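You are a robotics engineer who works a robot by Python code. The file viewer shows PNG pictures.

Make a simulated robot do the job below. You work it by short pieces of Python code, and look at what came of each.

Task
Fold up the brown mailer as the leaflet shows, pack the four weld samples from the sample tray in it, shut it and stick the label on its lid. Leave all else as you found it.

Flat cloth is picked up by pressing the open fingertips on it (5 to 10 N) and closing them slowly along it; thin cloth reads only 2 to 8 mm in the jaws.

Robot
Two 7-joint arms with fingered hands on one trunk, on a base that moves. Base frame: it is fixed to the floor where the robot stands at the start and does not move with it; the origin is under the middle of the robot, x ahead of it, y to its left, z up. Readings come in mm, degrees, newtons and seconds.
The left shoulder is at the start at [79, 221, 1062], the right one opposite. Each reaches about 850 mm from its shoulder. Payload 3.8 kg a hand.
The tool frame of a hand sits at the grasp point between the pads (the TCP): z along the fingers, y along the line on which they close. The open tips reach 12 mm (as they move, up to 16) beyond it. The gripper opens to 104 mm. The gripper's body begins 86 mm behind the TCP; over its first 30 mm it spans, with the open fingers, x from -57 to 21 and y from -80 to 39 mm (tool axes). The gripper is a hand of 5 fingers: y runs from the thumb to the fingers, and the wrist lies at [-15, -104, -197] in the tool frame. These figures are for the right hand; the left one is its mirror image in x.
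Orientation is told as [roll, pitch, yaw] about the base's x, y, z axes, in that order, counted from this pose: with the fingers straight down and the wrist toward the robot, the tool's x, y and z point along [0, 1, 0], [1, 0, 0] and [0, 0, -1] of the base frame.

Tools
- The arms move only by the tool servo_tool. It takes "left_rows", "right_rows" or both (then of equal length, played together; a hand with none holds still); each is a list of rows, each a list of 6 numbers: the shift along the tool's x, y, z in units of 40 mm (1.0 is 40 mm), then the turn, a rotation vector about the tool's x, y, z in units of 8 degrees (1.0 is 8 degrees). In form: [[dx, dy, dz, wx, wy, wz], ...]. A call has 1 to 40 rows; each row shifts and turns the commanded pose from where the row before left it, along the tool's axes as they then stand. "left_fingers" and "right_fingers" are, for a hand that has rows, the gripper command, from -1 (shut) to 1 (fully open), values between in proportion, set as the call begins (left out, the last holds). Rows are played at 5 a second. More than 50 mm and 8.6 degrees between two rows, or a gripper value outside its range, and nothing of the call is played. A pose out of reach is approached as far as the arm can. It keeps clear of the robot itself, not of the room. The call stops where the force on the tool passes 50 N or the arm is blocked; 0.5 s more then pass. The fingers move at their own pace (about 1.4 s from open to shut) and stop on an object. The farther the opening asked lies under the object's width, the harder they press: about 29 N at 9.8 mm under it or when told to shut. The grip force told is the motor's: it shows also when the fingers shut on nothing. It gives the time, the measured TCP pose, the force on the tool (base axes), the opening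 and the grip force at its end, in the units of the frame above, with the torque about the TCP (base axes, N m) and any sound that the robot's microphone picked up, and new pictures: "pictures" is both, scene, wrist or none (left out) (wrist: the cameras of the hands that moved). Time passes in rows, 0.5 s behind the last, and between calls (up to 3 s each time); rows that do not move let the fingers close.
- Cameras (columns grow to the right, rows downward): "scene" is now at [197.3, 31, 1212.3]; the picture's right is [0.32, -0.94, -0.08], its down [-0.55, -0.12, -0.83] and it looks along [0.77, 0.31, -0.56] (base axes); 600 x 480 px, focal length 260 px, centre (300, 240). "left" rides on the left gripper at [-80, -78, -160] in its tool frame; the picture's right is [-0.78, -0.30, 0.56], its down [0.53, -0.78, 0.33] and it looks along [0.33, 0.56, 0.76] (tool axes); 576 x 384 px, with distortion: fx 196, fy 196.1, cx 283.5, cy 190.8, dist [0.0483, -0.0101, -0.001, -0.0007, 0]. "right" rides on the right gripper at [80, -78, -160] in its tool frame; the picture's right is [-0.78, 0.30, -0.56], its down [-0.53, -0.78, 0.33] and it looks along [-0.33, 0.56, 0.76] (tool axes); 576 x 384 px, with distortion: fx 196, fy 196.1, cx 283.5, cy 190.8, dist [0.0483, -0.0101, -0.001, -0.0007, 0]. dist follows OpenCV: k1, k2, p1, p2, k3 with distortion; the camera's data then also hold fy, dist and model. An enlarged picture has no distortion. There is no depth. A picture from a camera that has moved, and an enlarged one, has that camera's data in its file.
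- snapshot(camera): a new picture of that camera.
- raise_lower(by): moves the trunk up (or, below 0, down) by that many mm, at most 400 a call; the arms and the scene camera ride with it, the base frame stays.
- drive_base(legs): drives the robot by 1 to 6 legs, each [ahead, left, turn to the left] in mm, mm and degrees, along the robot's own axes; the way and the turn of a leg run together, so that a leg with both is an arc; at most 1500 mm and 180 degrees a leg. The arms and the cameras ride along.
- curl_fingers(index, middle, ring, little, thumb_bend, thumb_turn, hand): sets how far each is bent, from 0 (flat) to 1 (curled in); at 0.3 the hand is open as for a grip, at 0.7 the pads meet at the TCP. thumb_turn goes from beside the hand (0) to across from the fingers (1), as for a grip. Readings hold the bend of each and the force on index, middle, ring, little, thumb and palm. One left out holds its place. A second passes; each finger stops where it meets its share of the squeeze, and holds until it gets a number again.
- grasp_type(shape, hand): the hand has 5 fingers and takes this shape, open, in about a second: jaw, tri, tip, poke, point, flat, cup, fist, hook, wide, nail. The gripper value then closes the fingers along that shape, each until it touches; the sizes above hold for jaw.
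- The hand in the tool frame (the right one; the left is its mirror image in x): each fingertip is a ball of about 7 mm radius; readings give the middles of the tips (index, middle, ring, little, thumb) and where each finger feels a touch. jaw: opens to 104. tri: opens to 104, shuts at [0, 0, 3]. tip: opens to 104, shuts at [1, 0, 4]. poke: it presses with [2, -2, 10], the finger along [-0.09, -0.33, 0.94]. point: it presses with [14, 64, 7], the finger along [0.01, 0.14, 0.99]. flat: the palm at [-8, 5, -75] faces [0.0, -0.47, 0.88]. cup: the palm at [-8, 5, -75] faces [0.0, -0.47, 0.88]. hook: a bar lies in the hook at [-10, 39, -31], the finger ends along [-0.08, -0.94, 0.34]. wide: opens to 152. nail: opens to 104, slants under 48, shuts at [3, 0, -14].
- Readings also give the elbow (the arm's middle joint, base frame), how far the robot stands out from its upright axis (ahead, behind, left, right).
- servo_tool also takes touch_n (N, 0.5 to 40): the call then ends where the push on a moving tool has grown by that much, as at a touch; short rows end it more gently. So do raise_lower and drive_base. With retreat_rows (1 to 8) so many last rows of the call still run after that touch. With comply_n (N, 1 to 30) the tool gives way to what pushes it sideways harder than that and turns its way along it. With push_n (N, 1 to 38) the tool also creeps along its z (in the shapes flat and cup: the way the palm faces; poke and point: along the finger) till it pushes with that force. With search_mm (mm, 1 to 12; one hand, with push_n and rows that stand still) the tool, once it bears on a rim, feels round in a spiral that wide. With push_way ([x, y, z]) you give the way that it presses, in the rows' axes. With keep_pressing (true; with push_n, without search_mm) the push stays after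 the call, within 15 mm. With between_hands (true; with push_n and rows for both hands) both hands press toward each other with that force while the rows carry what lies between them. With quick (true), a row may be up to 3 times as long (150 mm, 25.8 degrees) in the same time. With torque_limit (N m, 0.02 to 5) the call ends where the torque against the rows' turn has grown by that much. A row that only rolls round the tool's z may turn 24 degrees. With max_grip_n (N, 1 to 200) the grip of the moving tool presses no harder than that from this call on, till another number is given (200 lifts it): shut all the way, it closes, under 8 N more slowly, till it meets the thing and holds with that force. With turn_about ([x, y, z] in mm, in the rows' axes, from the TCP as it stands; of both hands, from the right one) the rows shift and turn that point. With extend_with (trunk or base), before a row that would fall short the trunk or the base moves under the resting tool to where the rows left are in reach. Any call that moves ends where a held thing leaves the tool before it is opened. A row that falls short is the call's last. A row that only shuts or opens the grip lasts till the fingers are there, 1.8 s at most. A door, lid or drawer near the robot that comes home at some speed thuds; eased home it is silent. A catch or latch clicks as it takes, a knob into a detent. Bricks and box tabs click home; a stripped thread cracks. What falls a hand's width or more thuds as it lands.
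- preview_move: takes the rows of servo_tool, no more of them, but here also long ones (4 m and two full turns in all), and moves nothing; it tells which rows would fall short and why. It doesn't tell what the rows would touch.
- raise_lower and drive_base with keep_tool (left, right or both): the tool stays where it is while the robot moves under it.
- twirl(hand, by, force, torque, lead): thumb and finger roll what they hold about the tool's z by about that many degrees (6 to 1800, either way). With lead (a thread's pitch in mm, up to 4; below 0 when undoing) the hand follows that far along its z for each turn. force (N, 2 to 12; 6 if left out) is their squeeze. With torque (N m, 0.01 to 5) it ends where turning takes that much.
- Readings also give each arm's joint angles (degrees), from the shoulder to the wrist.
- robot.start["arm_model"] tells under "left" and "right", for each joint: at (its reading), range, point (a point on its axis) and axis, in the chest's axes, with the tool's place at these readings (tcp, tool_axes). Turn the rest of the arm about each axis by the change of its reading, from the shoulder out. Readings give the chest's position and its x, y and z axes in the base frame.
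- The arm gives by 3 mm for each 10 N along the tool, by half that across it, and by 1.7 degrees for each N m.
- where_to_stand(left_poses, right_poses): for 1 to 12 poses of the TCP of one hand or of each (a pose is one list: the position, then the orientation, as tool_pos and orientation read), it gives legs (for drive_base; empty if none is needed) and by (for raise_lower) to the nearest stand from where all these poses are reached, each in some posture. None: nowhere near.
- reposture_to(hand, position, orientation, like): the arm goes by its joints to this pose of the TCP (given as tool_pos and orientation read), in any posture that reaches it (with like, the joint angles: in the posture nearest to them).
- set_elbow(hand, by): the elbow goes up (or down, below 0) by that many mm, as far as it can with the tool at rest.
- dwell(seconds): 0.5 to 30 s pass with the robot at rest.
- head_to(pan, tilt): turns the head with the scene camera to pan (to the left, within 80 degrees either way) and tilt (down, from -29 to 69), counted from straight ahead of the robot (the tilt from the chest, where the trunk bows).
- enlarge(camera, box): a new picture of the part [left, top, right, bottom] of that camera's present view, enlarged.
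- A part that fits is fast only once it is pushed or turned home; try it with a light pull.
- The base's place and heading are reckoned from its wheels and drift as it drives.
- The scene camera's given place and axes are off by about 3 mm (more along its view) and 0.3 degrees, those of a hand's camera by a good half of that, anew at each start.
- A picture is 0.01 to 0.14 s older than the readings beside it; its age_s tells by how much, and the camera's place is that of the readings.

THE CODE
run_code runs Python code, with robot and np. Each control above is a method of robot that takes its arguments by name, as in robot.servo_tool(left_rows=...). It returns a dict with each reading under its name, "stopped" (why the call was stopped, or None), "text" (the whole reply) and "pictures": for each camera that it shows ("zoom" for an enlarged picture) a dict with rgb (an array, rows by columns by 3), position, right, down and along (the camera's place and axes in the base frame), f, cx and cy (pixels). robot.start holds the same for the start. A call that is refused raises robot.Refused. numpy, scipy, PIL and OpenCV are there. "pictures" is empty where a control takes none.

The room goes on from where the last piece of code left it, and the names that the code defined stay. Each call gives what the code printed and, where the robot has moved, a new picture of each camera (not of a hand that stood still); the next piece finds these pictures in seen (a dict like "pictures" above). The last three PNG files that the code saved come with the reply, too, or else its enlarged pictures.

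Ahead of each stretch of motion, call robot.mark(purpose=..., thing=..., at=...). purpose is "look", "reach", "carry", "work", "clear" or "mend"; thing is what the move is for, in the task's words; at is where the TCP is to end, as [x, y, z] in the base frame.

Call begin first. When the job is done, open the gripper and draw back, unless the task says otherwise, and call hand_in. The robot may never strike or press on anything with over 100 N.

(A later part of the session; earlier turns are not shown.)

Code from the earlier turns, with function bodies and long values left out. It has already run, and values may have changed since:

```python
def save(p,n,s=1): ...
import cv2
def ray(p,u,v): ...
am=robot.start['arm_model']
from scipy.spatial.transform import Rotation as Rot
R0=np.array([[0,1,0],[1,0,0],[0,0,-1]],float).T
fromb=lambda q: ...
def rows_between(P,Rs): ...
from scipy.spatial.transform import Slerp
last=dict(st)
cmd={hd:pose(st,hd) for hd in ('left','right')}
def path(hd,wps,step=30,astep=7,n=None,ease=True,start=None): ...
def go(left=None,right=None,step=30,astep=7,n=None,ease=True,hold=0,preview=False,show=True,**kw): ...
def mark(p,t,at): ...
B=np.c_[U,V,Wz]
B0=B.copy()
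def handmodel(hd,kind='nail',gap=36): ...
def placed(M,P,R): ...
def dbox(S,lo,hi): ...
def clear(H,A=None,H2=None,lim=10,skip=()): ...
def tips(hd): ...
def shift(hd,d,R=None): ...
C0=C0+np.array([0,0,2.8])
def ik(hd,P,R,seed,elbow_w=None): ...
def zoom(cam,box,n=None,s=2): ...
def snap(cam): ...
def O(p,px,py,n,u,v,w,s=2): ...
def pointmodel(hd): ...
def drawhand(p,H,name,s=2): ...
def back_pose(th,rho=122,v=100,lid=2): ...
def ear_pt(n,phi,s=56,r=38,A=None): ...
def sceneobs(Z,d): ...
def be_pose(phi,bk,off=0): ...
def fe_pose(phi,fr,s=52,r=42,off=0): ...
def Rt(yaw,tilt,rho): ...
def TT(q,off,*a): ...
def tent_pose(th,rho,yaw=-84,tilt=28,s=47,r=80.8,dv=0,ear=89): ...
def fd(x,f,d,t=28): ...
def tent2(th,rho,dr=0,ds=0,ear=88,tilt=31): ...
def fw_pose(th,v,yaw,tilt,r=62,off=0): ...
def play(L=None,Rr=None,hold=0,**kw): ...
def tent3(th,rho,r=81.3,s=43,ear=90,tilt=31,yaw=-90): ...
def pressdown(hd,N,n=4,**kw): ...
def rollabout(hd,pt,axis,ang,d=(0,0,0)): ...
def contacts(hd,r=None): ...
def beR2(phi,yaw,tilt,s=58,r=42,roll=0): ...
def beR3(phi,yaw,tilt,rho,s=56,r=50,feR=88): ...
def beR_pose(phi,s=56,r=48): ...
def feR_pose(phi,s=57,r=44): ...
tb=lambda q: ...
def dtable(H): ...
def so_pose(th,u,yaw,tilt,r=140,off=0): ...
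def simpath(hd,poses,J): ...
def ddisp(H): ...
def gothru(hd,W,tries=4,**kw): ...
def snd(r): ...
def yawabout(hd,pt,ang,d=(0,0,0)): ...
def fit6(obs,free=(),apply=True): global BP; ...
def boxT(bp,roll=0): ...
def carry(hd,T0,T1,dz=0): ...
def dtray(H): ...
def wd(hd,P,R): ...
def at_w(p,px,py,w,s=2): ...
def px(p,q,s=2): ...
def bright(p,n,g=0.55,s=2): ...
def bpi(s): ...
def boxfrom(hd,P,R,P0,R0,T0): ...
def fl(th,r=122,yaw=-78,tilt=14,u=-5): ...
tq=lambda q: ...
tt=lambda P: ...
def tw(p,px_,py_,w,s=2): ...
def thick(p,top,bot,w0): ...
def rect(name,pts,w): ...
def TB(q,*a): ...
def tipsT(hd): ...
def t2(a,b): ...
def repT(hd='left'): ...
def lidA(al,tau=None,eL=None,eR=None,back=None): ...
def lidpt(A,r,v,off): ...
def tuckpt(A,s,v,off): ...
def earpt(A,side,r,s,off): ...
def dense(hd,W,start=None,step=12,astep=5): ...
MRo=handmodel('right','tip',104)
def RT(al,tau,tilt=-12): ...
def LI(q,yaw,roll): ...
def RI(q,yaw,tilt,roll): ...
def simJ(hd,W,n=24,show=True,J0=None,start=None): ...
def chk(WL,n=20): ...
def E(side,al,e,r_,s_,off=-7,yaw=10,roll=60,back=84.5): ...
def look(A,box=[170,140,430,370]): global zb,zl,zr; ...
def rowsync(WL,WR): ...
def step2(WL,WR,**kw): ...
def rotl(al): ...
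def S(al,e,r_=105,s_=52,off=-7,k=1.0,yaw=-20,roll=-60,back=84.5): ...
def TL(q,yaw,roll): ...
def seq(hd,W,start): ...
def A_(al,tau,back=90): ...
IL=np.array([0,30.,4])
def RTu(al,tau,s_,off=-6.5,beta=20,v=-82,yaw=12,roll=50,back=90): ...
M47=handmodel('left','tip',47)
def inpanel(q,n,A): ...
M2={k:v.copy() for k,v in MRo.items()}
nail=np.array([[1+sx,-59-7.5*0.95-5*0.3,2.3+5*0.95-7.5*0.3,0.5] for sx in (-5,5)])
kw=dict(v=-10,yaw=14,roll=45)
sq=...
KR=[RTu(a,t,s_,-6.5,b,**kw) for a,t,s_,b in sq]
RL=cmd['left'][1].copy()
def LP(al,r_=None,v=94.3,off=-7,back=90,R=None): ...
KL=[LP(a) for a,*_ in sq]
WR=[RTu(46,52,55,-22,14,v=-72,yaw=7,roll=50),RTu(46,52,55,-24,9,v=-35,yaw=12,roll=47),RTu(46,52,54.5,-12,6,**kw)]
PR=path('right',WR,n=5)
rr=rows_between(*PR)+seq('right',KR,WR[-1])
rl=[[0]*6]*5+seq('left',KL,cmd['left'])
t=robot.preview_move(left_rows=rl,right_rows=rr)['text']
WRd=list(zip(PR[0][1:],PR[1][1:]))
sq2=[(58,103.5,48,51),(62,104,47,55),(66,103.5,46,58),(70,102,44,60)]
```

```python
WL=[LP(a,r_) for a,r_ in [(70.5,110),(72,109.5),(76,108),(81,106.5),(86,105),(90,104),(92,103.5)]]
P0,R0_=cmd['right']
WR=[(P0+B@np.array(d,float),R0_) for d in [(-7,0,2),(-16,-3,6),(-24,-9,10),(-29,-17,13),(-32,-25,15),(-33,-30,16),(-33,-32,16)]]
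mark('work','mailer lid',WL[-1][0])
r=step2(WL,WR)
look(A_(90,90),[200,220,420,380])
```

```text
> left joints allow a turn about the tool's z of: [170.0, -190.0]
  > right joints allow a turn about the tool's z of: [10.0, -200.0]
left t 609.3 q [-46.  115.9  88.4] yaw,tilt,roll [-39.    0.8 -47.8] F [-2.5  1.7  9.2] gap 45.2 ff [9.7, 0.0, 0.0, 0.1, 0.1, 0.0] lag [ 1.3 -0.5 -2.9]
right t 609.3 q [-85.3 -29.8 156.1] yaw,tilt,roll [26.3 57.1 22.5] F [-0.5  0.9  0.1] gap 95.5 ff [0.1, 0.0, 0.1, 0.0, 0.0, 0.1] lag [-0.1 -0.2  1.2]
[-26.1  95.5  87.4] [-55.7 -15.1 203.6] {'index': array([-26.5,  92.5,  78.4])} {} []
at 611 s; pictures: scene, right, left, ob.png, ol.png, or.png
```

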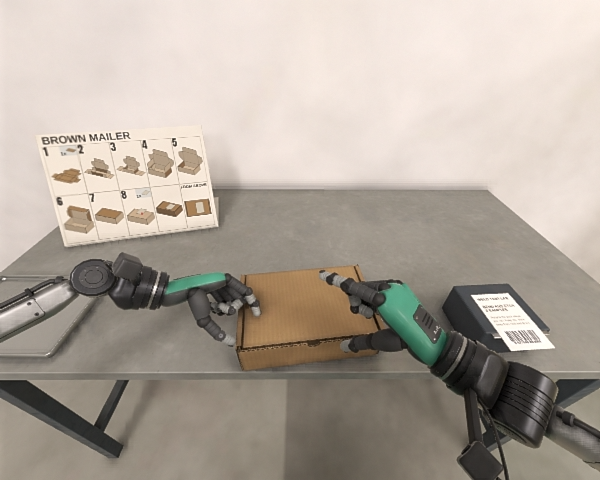

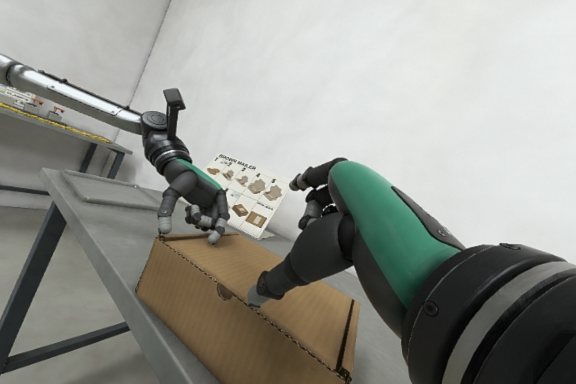

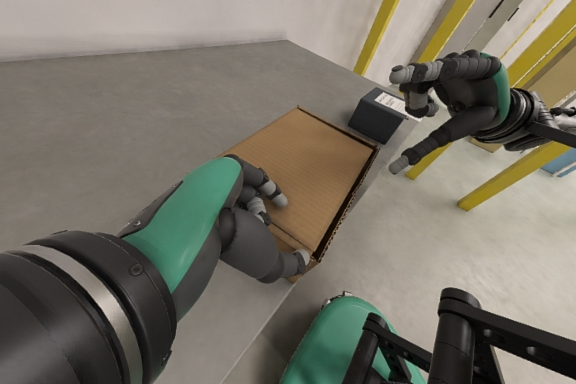

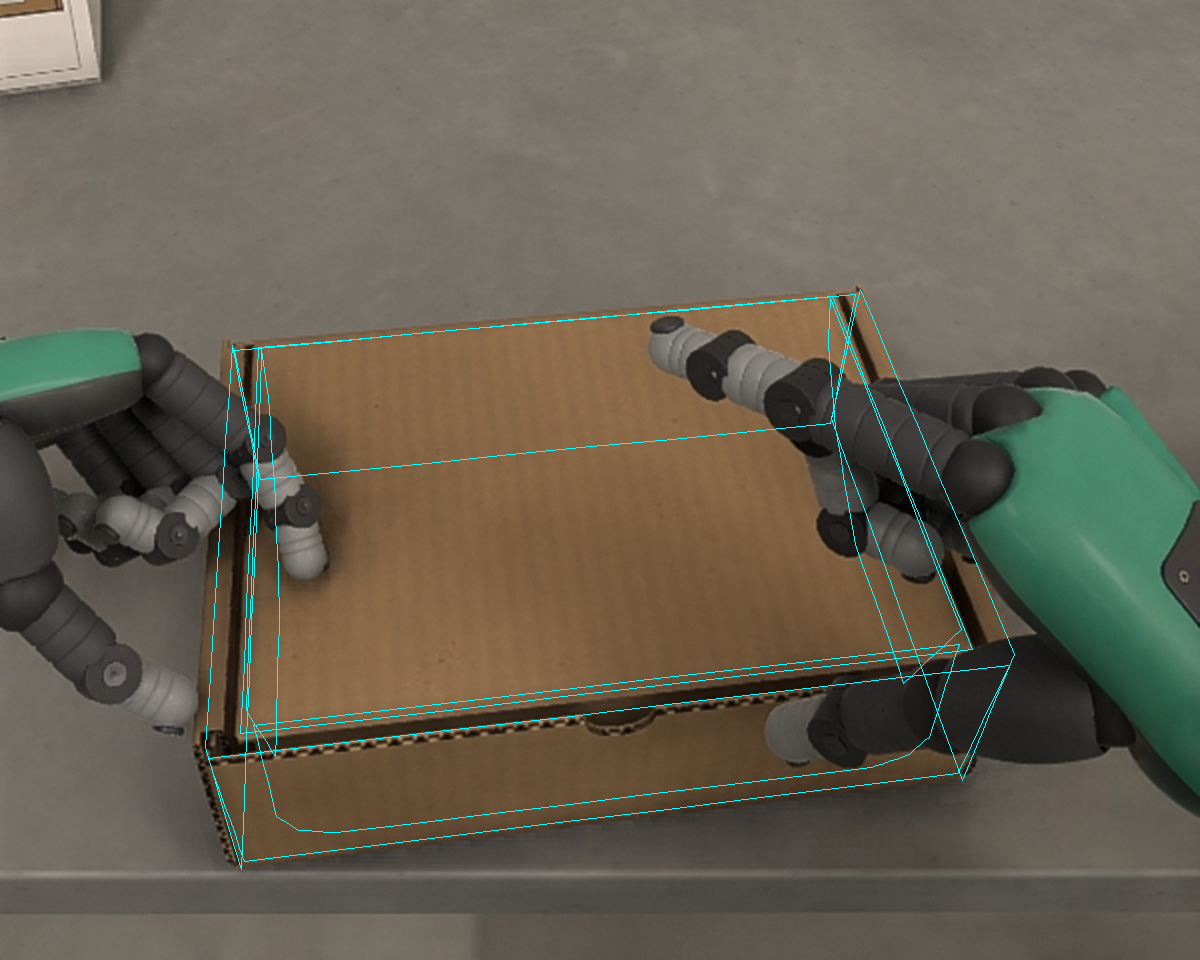

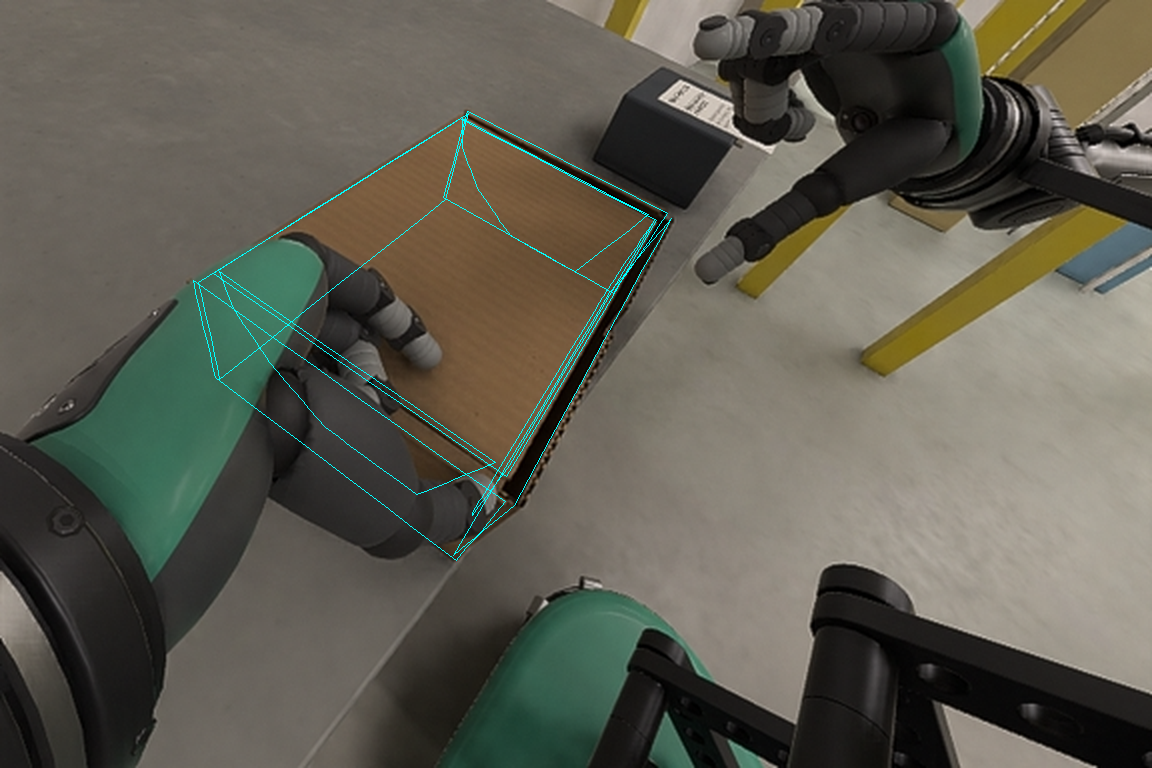

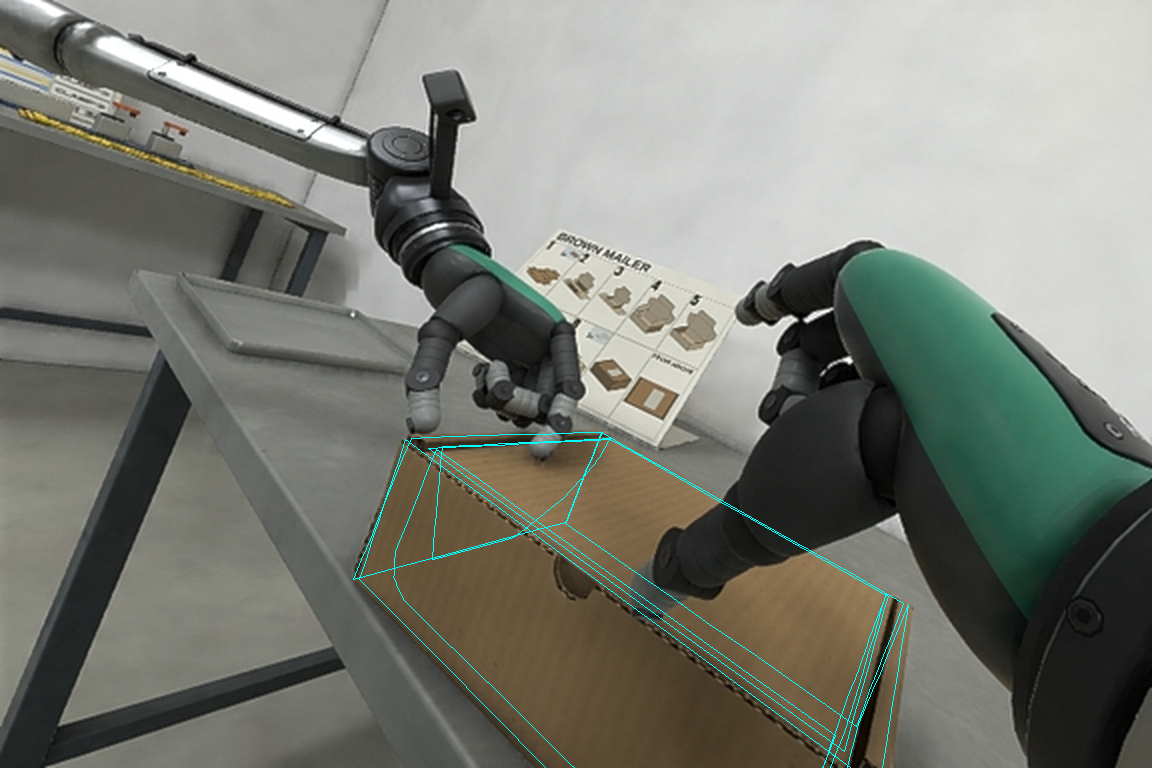

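```python
zb=zoom('scene',[200,220,420,380],'zb.png'); zd=zoom('scene',[435,275,565,360],'zd.png')
```

```text
at 614 s; pictures: zb.png, zd.png
```

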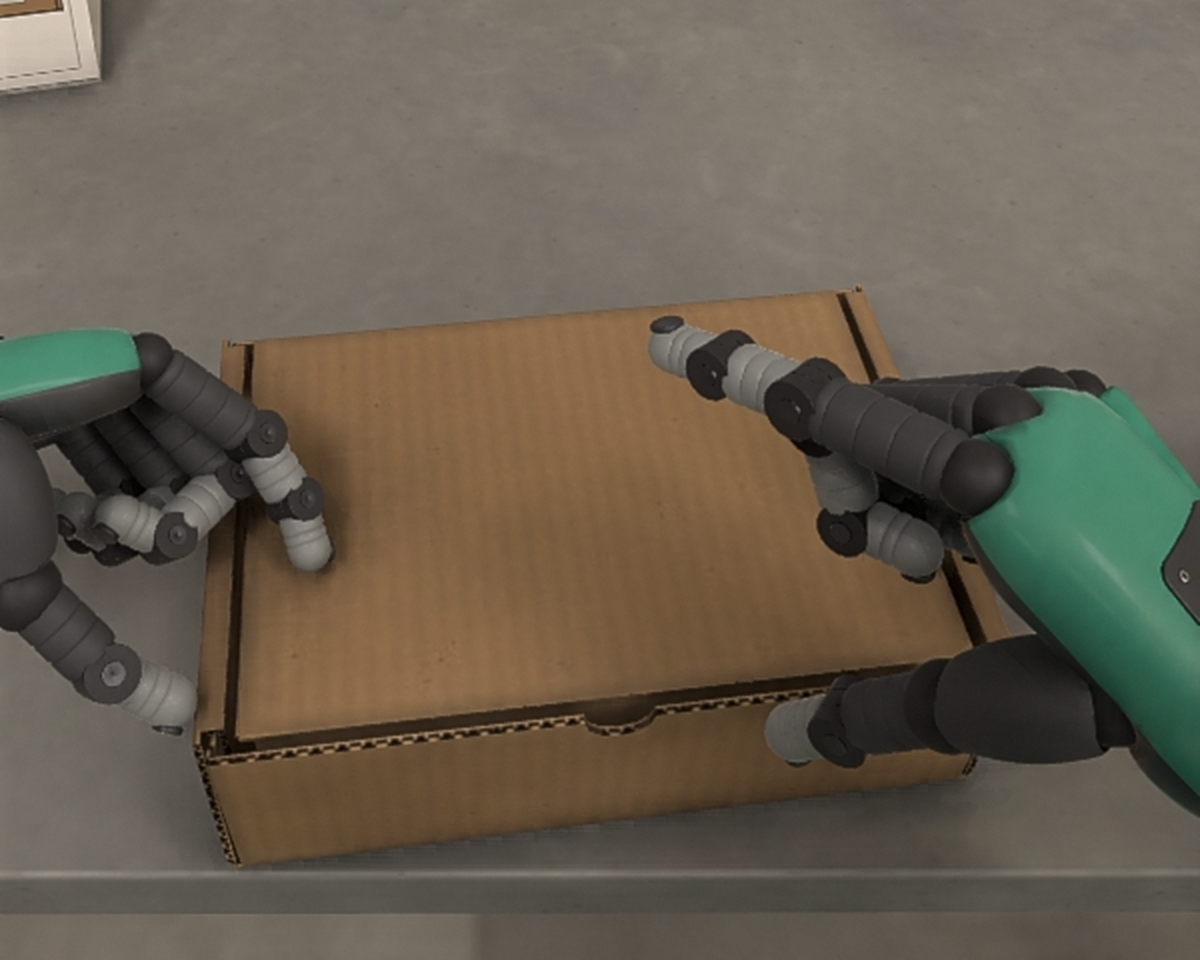

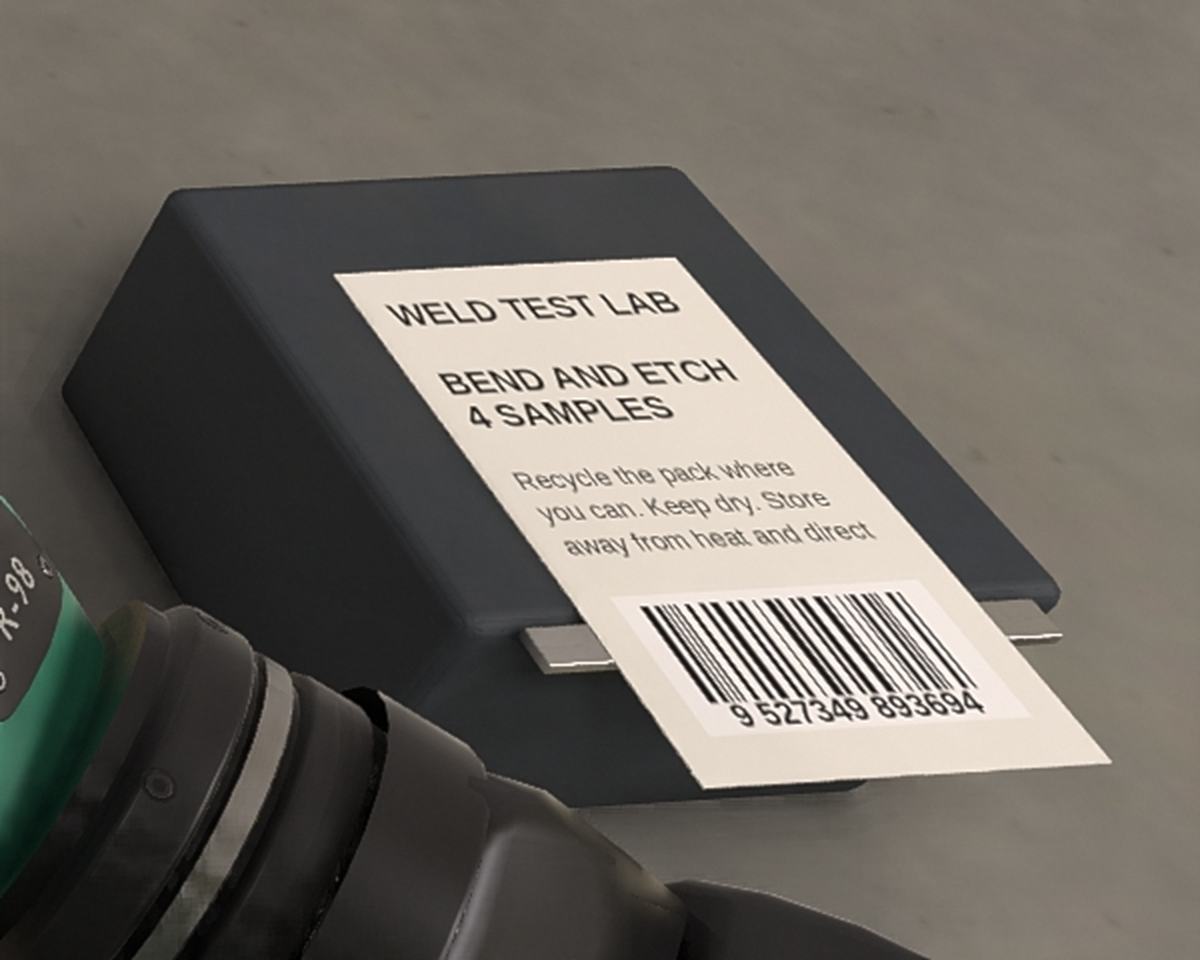

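```python
import os,glob
print(os.getcwd()); print(sorted(glob.glob('*.png')))
s=snap('scene'); save(s,'s.png') if False else None
from PIL import Image
Image.fromarray(s['rgb']).resize((1200,960)).save('s.png')
```

```text
/workdir/runs/start0
['a.png', 'b.png', 'c.png', 'l.png', 'leaf.png', 'leaf2.png', 'm.png', 'ob.png', 'ol.png', 'or.png', 'r.png', 's.png', 'z.png', 'z0.png', 'z1.png', 'z2.png', 'zb.png', 'zb2.png', 'zd.png', 'zg.png', 'zg2.png', 'zh.png', 'zl.png', 'zl2.png', 'zo.png', 'zr0.png', 'zr2.png', 'zro.png', 'zs.png', 'zs1.png', 'zs2.png', 'zt.png', 'zt2.png', 'zz.png']
at 616 s; pictures: s.png
```

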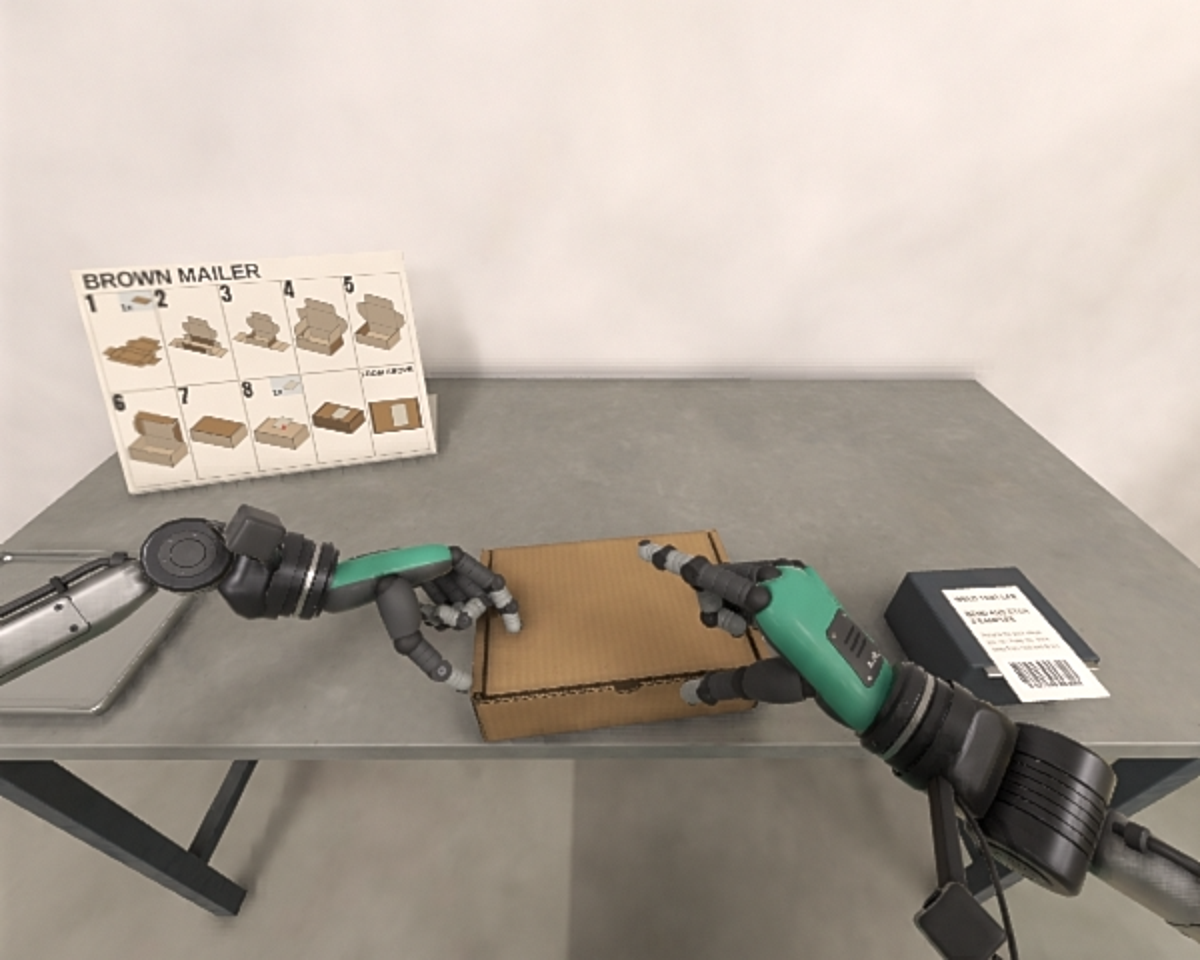

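```python
z1=zoom('scene',[115,175,225,245],'z1.png'); z2=zoom('scene',[175,185,225,230],'z2.png')
```

```text
at 619 s; pictures: z1.png, z2.png
```

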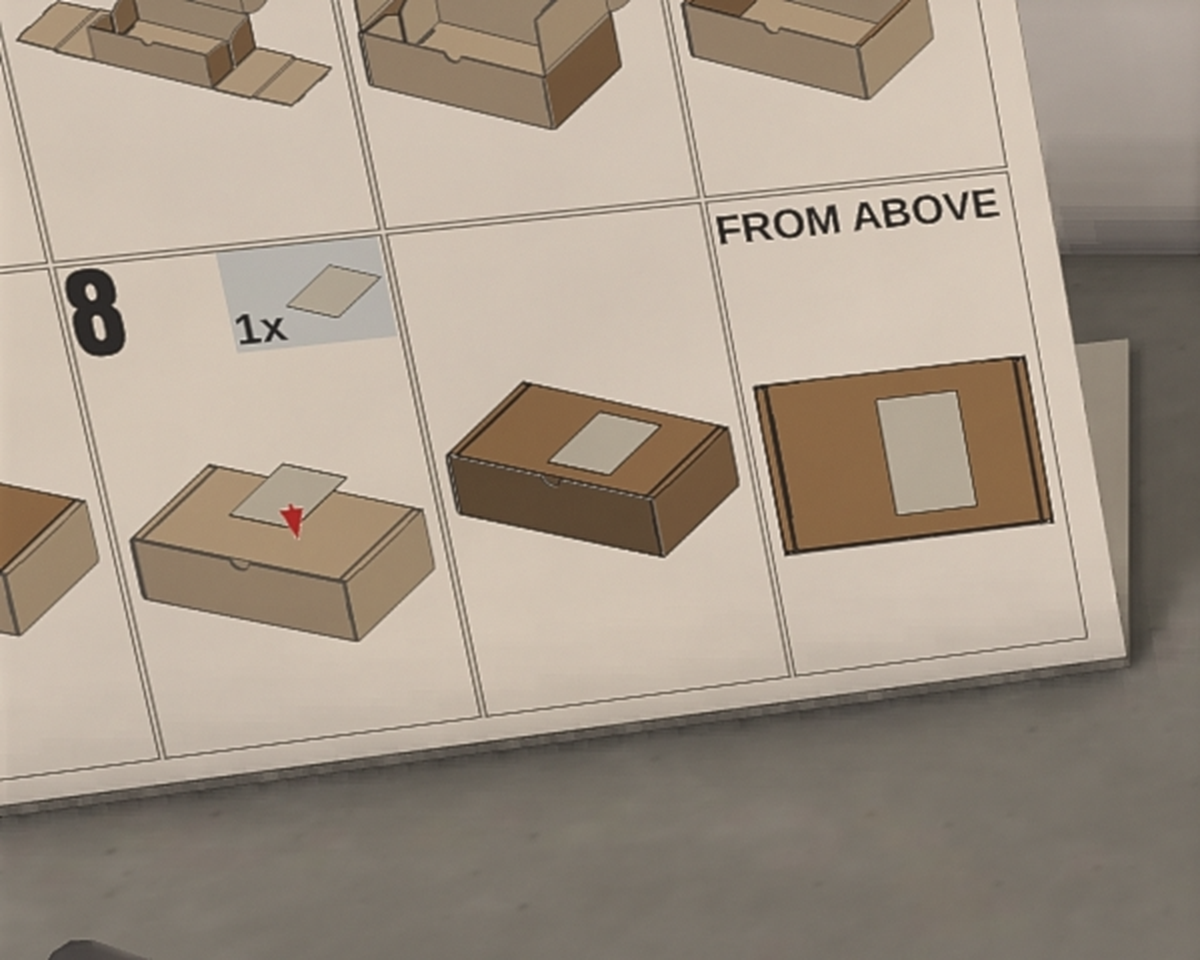

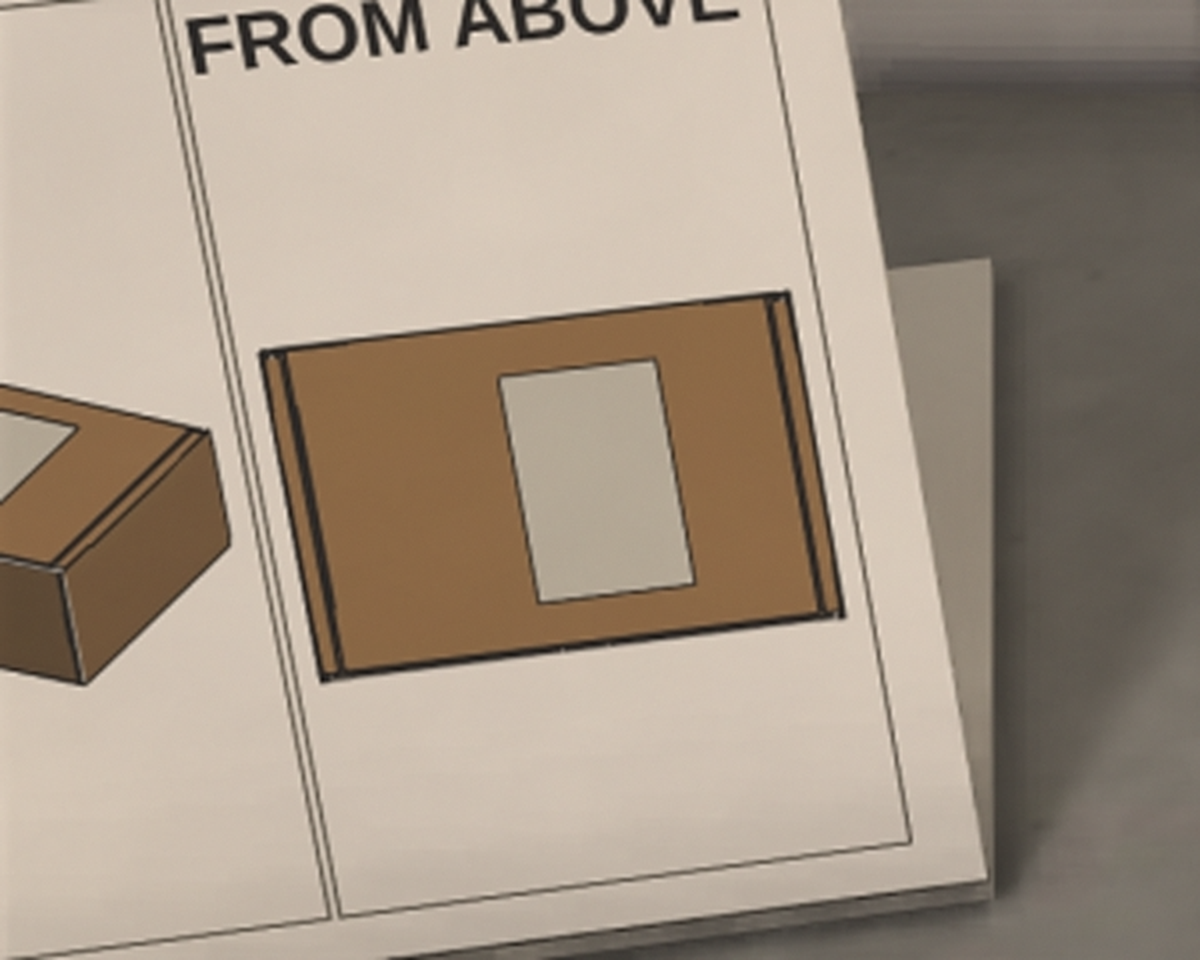

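View /workdir/runs/start0/leaf2.png

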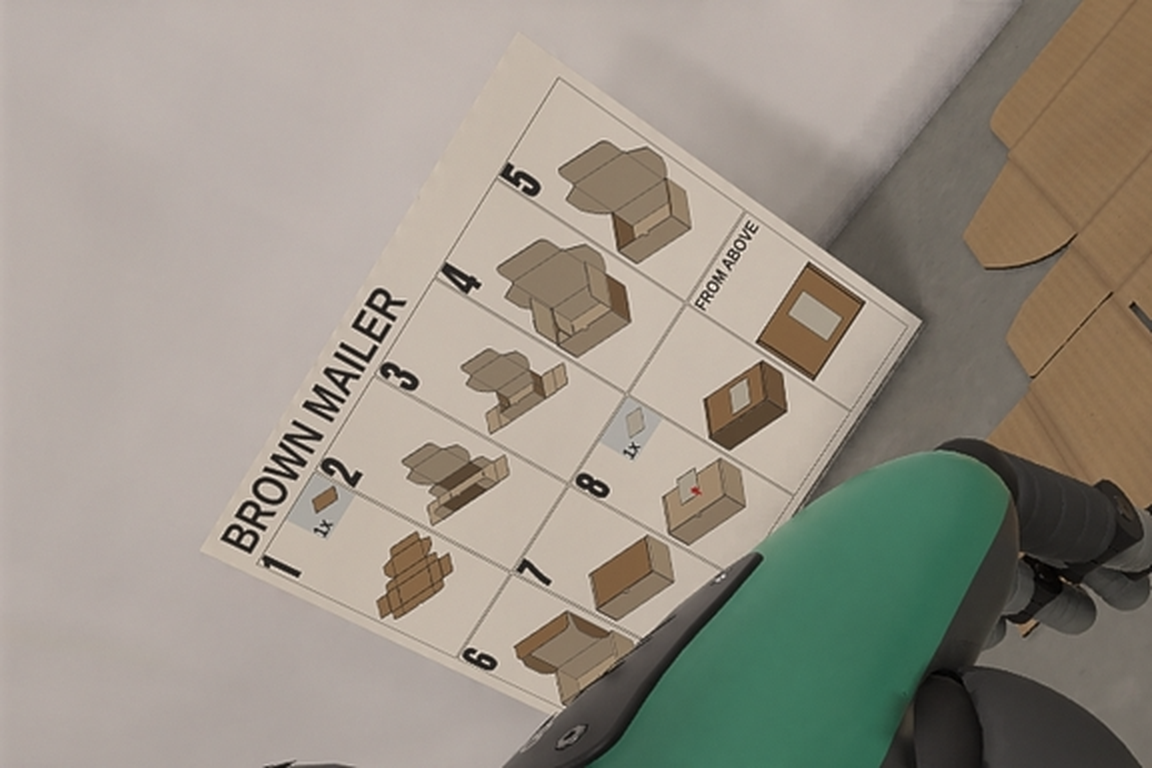

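```python
def atw(p,u,v,w):
    o,d=ray(p,u/2,v/2); return tt(o+d*((C0[2]+w-o[2])/d[2]))
print(zd['rgb'].shape)
pts=[(334,274),(677,258),(1111,762),(704,789)]
for w in (82,84,86):
    Q=np.array([atw(zd,*p,w) for p in pts]); print(w,Q.round(1).tolist(),[round(np.linalg.norm(Q[i]-Q[(i+1)%4]),1) for i in range(4)], np.degrees(np.arctan2(*(Q[0]+Q[1]-Q[2]-Q[3])[[1,0]])).round(1))
print('bar',atw(zd,548,665,83),atw(zd,1061,635,83),atw(zd,522,630,83))
# leaflet top view homography
src=np.float32([[261,352],[790,292],[844,617],[322,682]])
H=cv2.getPerspectiveTransform(src,np.float32([[0,0],[1,0],[1,1],[0,1]]))
print(cv2.perspectiveTransform(np.float32([[[499,377],[655,359],[694,584],[539,604],[287,350],[768,295]]]),H))
print(am['right']['range'])
J=np.array(last['right_joint angles'])
def ikbest(hd,P,R,seeds):
    out=[]
    lo,hi=np.array(am[hd]['range']).T
    for s in seeds:
        Jx,e,el=ik(hd,P,R,np.array(s,float))
        out.append((round(e,1),Jx.round().tolist(),el.round().tolist(),round(min((Jx-lo).min(),(hi-Jx).min()))))
    return out
for phi in (0,15,30,45):
    for nm,q,y0,pit in (('pick',(-196,-386,85),0,0),('place',(-148,-49,101),6.9,12)):
        R=B0@Rot.from_euler('z',y0,degrees=True).as_matrix()@Rot.from_euler('y',pit,degrees=True).as_matrix()@Rot.from_euler('z',phi,degrees=True).as_matrix()@Rot.from_euler('y',-90,degrees=True).as_matrix()@R0
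        print(phi,nm,wd('right',tq(q),R),ikbest('right',tq(q),R,[J]))
```

```text
(480, 600, 3)
82 [[-93.4, -336.4, 82.0], [-89.4, -410.4, 82.0], [-200.4, -416.1, 82.0], [-205.1, -342.4, 82.0]] [np.float64(74.1), np.float64(111.1), np.float64(73.8), np.float64(111.8)] 3.0
84 [[-95.1, -334.7, 84.0], [-91.1, -408.3, 84.0], [-201.5, -414.0, 84.0], [-206.1, -340.7, 84.0]] [np.float64(73.8), np.float64(110.6), np.float64(73.5), np.float64(111.2)] 3.0
86 [[-96.7, -333.0, 86.0], [-92.7, -406.3, 86.0], [-202.6, -412.0, 86.0], [-207.2, -339.0, 86.0]] [np.float64(73.4), np.float64(110.0), np.float64(73.1), np.float64(110.7)] 3.0
bar [-182.4 -328.3   83. ] [-176.8 -424.6   83. ] [-175.6 -327.6   83. ]
[[[0.4 0.2]
  [0.7 0.2]
  [0.7 0.8]
  [0.4 0.8]
  [0.  0. ]
  [1.  0. ]]]
[[-66.0, 170.0], [-23.0, 147.0], [-147.0, 147.0], [2.0, 144.0], [-164.0, 164.0], [-115.0, 115.0], [-172.0, 172.0]]
0 pick 414 [(np.float64(0.0), [-36.0, 25.0, 15.0, 108.0, 25.0, 59.0, 7.0], [-617.0, -262.0, 128.0], 30)]
0 place 360 [(np.float64(0.0), [-27.0, -2.0, -23.0, 121.0, 6.0, 29.0, -24.0], [-582.0, -111.0, 81.0], 21)]
15 pick 441 [(np.float64(0.0), [-36.0, 37.0, 14.0, 101.0, 24.0, 67.0, 20.0], [-600.0, -317.0, 151.0], 30)]
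15 place 354 [(np.float64(0.0), [-21.0, 13.0, -22.0, 122.0, 10.0, 26.0, -8.0], [-564.0, -192.0, 71.0], 22)]
30 pick 474 [(np.float64(0.0), [-32.0, 49.0, 10.0, 92.0, 24.0, 77.0, 31.0], [-567.0, -361.0, 171.0], 34)]
30 place 365 [(np.float64(0.0), [-13.0, 29.0, -24.0, 119.0, 14.0, 30.0, 7.0], [-525.0, -273.0, 80.0], 25)]
45 pick 509 [(np.float64(0.0), [-22.0, 59.0, -1.0, 81.0, 23.0, 89.0, 40.0], [-522.0, -393.0, 186.0], 26)]
45 place 391 [(np.float64(0.0), [-2.0, 40.0, -30.0, 113.0, 14.0, 38.0, 24.0], [-478.0, -327.0, 100.0], 31)]
at 619 s; pictures: none, as the robot has not moved
```

```python
np.set_printoptions(precision=2,suppress=True)
def RLab(y0,pit,phi=20,rol=0):
    return B0@Rot.from_euler('z',y0,degrees=True).as_matrix()@Rot.from_euler('y',pit,degrees=True).as_matrix()@Rot.from_euler('x',rol,degrees=True).as_matrix()@Rot.from_euler('z',phi,degrees=True).as_matrix()@Rot.from_euler('y',-90,degrees=True).as_matrix()@R0
Rp=RLab(3,0)
print(B0.T@Rp)
repT('right'); repT('left'); print(tips('left'))
Rc=cmd['right'][1]
sl=Slerp([0,1],Rot.from_matrix([Rc,Rp]))
print(np.degrees(Rot.from_matrix(Rc.T@Rp).magnitude()))
WR=[(tq((-208,-130,148)),sl(0.25).as_matrix()),(tq((-240,-270,112)),sl(0.7).as_matrix()),(tq((-250,-360,90)),sl(0.95).as_matrix()),(tq((-242,-394,85)),Rp)]
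simJ('right',WR,16)
P,R=path('right',WR,n=16)
Acl=A_(90,90)
for i in range(0,17,2):
    H=placed(handmodel('right','tip',96-60*min(1,i/5)),P[i],R[i])
    Ht={k:np.c_[tt(fromb(np.zeros(3))+v[:,:3]@B.T),v[:,3]] for k,v in H.items()}
    dd=min((round(dbox(S,(-208,-425,0),(-60,-322,88))),k) for k,S in Ht.items())
    print(i,tt(P[i]).round(),[c for c in clear(H,Acl,lim=20) if c[2] not in('dispenser','table')],dd)
go(right=WR,left=[shift('left',(0,0,-3))],preview=True);
```

```text
[[-0.39  0.    0.92]
 [ 0.92  0.    0.39]
 [ 0.    1.   -0.  ]]
right t 609.3 qT [-184.3  -59.   156.1] ytr [33.2 57.1 22.5] F [-0.6  0.8  0.1] gap 95.5 ff [0.1, 0.0, 0.1, 0.0, 0.0, 0.1] lag [-0.1 -0.2  1.2] None
  tips [[-156.7, -40.9, 203.6], [-199.2, -100.7, 175.1], [-210.2, -75.4, 105.0]] cont {} []
left t 609.3 qT [-162.8   90.4   88.4] ytr [-32.1   0.8 -47.8] F [-2.7  1.4  9.2] gap 45.2 ff [9.7, 0.0, 0.0, 0.1, 0.1, 0.0] lag [ 1.3 -0.3 -2.9] None
  tips [[-140.6, 72.6, 87.4], [-144.9, 126.9, 113.5], [-190.8, 105.2, 86.0]] cont {'index': [-140.6, 69.5, 78.4]} []
[[-26.07  95.53  87.4 ]
 [-23.82 150.04 113.55]
 [-16.01 164.75 106.05]
 [ -9.04 176.15 103.18]
 [-71.99 133.97  85.95]]
46.002041261021965
   0 [-10.  62. -15. 140.  26.   7.  33.] 0.0 [-488. -403.  188.] 271
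   4 [-44.  56.  10. 139.  21.  26.  27.] 0.0 [-577. -381.  212.] 274
   8 [-54.  46.  17. 129.  18.  48.  25.] 0.0 [-624. -349.  219.] 322
   12 [-51.  41.  18. 114.  19.  66.  24.] 0.0 [-633. -328.  202.] 388
   16 [-43.  40.  18.  99.  22.  77.  28.] 0.0 [-614. -329.  177.] 450
0 [-184.  -59.  157.] [] (133, 'wrist')
2 [-195.  -92.  153.] [] (126, 'palm')
4 [-209. -136.  146.] [] (124, 'palm')
6 [-220. -181.  135.] [] (105, 'others')
8 [-230. -225.  124.] [] (102, 'others')
10 [-240. -270.  112.] [] (96, 'thumb')
12 [-245. -315.  101.] [] (94, 'thumb')
14 [-250. -360.   90.] [] (91, 'thumb')
16 [-242. -394.   85.] [] (80, 'thumb')
13 rows: every row is in reach
left fingertips at the last pose, as now bent (base frame): [[534.0, 393.0, 878.0], [516.0, 447.0, 905.0], [519.0, 463.0, 899.0], [523.0, 475.0, 895.0], [474.0, 416.0, 878.0]]
right fingertips at the last pose, as now bent (base frame): [[523.0, -83.0, 942.0], [488.0, -118.0, 880.0], [489.0, -136.0, 877.0], [490.0, -149.0, 876.0], [523.0, -83.0, 825.0]]
at 621 s; pictures: scene
```

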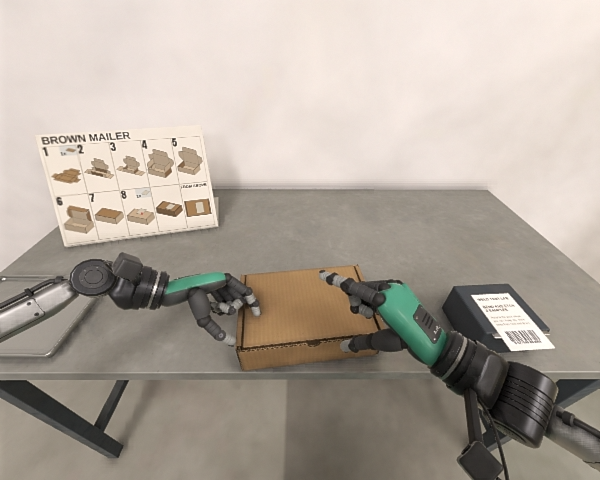

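```python
def dB(S,lo,hi):
    d=np.maximum(np.maximum(np.array(lo)-S[:,:3],S[:,:3]-np.array(hi)),0); return (np.linalg.norm(d,axis=1)-S[:,3]).min()
def placedT(M,P,R): return {k:np.c_[tt(P+v[:,:3]@R.T),v[:,3]] for k,v in M.items()}
ok=True
for i in range(0,17,2):
    Ht=placedT(handmodel('right','tip',96-60*min(1,i/5)),P[i],R[i])
    a=min((round(dB(S,(-208,-425,0),(-60,-322,88))),k) for k,S in Ht.items()); b=min((round(dB(S,(-200,-900,-40),(600,900,0))),k) for k,S in Ht.items())
    print(i,a,b); ok&=a[0]>15 and b[0]>15
if ok:
    mark('reach','label',WR[-1][0])
    Ld=shift('left',(0,0,-3))
    r=go(right=WR,left=[Ld],n=13,hold=2,right_fingers=-0.35,pictures='none')
    repT('left'); repT('right')
    zr=zoom('right',[100,60,460,330],'zr.png'); zd=zoom('scene',[435,275,595,380],'zd.png'); zb=zoom('scene',[200,220,420,380],'zb.png')
```

```text
0 (99, 'wrist') (103, 'thumb')
2 (96, 'wrist') (108, 'thumb')
4 (88, 'palm') (111, 'thumb')
6 (73, 'palm') (106, 'thumb')
8 (58, 'others') (97, 'thumb')
10 (49, 'others') (89, 'thumb')
12 (31, 'thumb') (81, 'thumb')
14 (33, 'thumb') (74, 'thumb')
16 (25, 'thumb') (65, 'thumb')
  > left joints allow a turn about the tool's z of: [170.0, -190.0]
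  > right joints allow a turn about the tool's z of: [110.0, -360.0]
left t 624.4 q [-44.59 115.69  87.2 ] yaw,tilt,roll [-38.91   1.4  -47.8 ] F [-1.87  1.35 13.9 ] gap 49.4 ff [14.8, 0.0, 0.1, 0.1, 0.2, 0.1] lag [-0.11 -0.21 -4.69]
right t 624.4 q [-181.51 -356.47   86.  ] yaw,tilt,roll [-43.91  89.9   60.1 ] F [0.98 0.41 0.6 ] gap 33.4 ff [0.0, 0.0, 0.0, 0.0, 0.0, 0.0] lag [-1.39  1.04 -1.  ]
left t 624.4 qT [-161.4   90.3   87.2] ytr [-32.    1.4 -47.8] F [-2.   1.1 13.9] gap 49.4 ff [14.8, 0.0, 0.1, 0.1, 0.2, 0.1] lag [-0.1 -0.2 -4.7] None
  tips [[-135.2, 71.6, 86.2], [-143.8, 127.0, 112.3], [-189.4, 105.0, 84.4]] cont {'index': [-134.7, 69.7, 77.7]} []
right t 624.4 qT [-240.5 -394.9   86. ] ytr [-37.   89.9  60.1] F [0.9 0.5 0.6] gap 33.4 ff [0.0, 0.0, 0.0, 0.0, 0.0, 0.0] lag [-1.5  0.9 -1. ] None
  tips [[-236.7, -393.6, 109.7], [-280.2, -422.0, 82.7], [-238.3, -393.9, 61.6]] cont {} []
at 624 s; pictures: scene, right, zr.png, zd.png, zb.png
```

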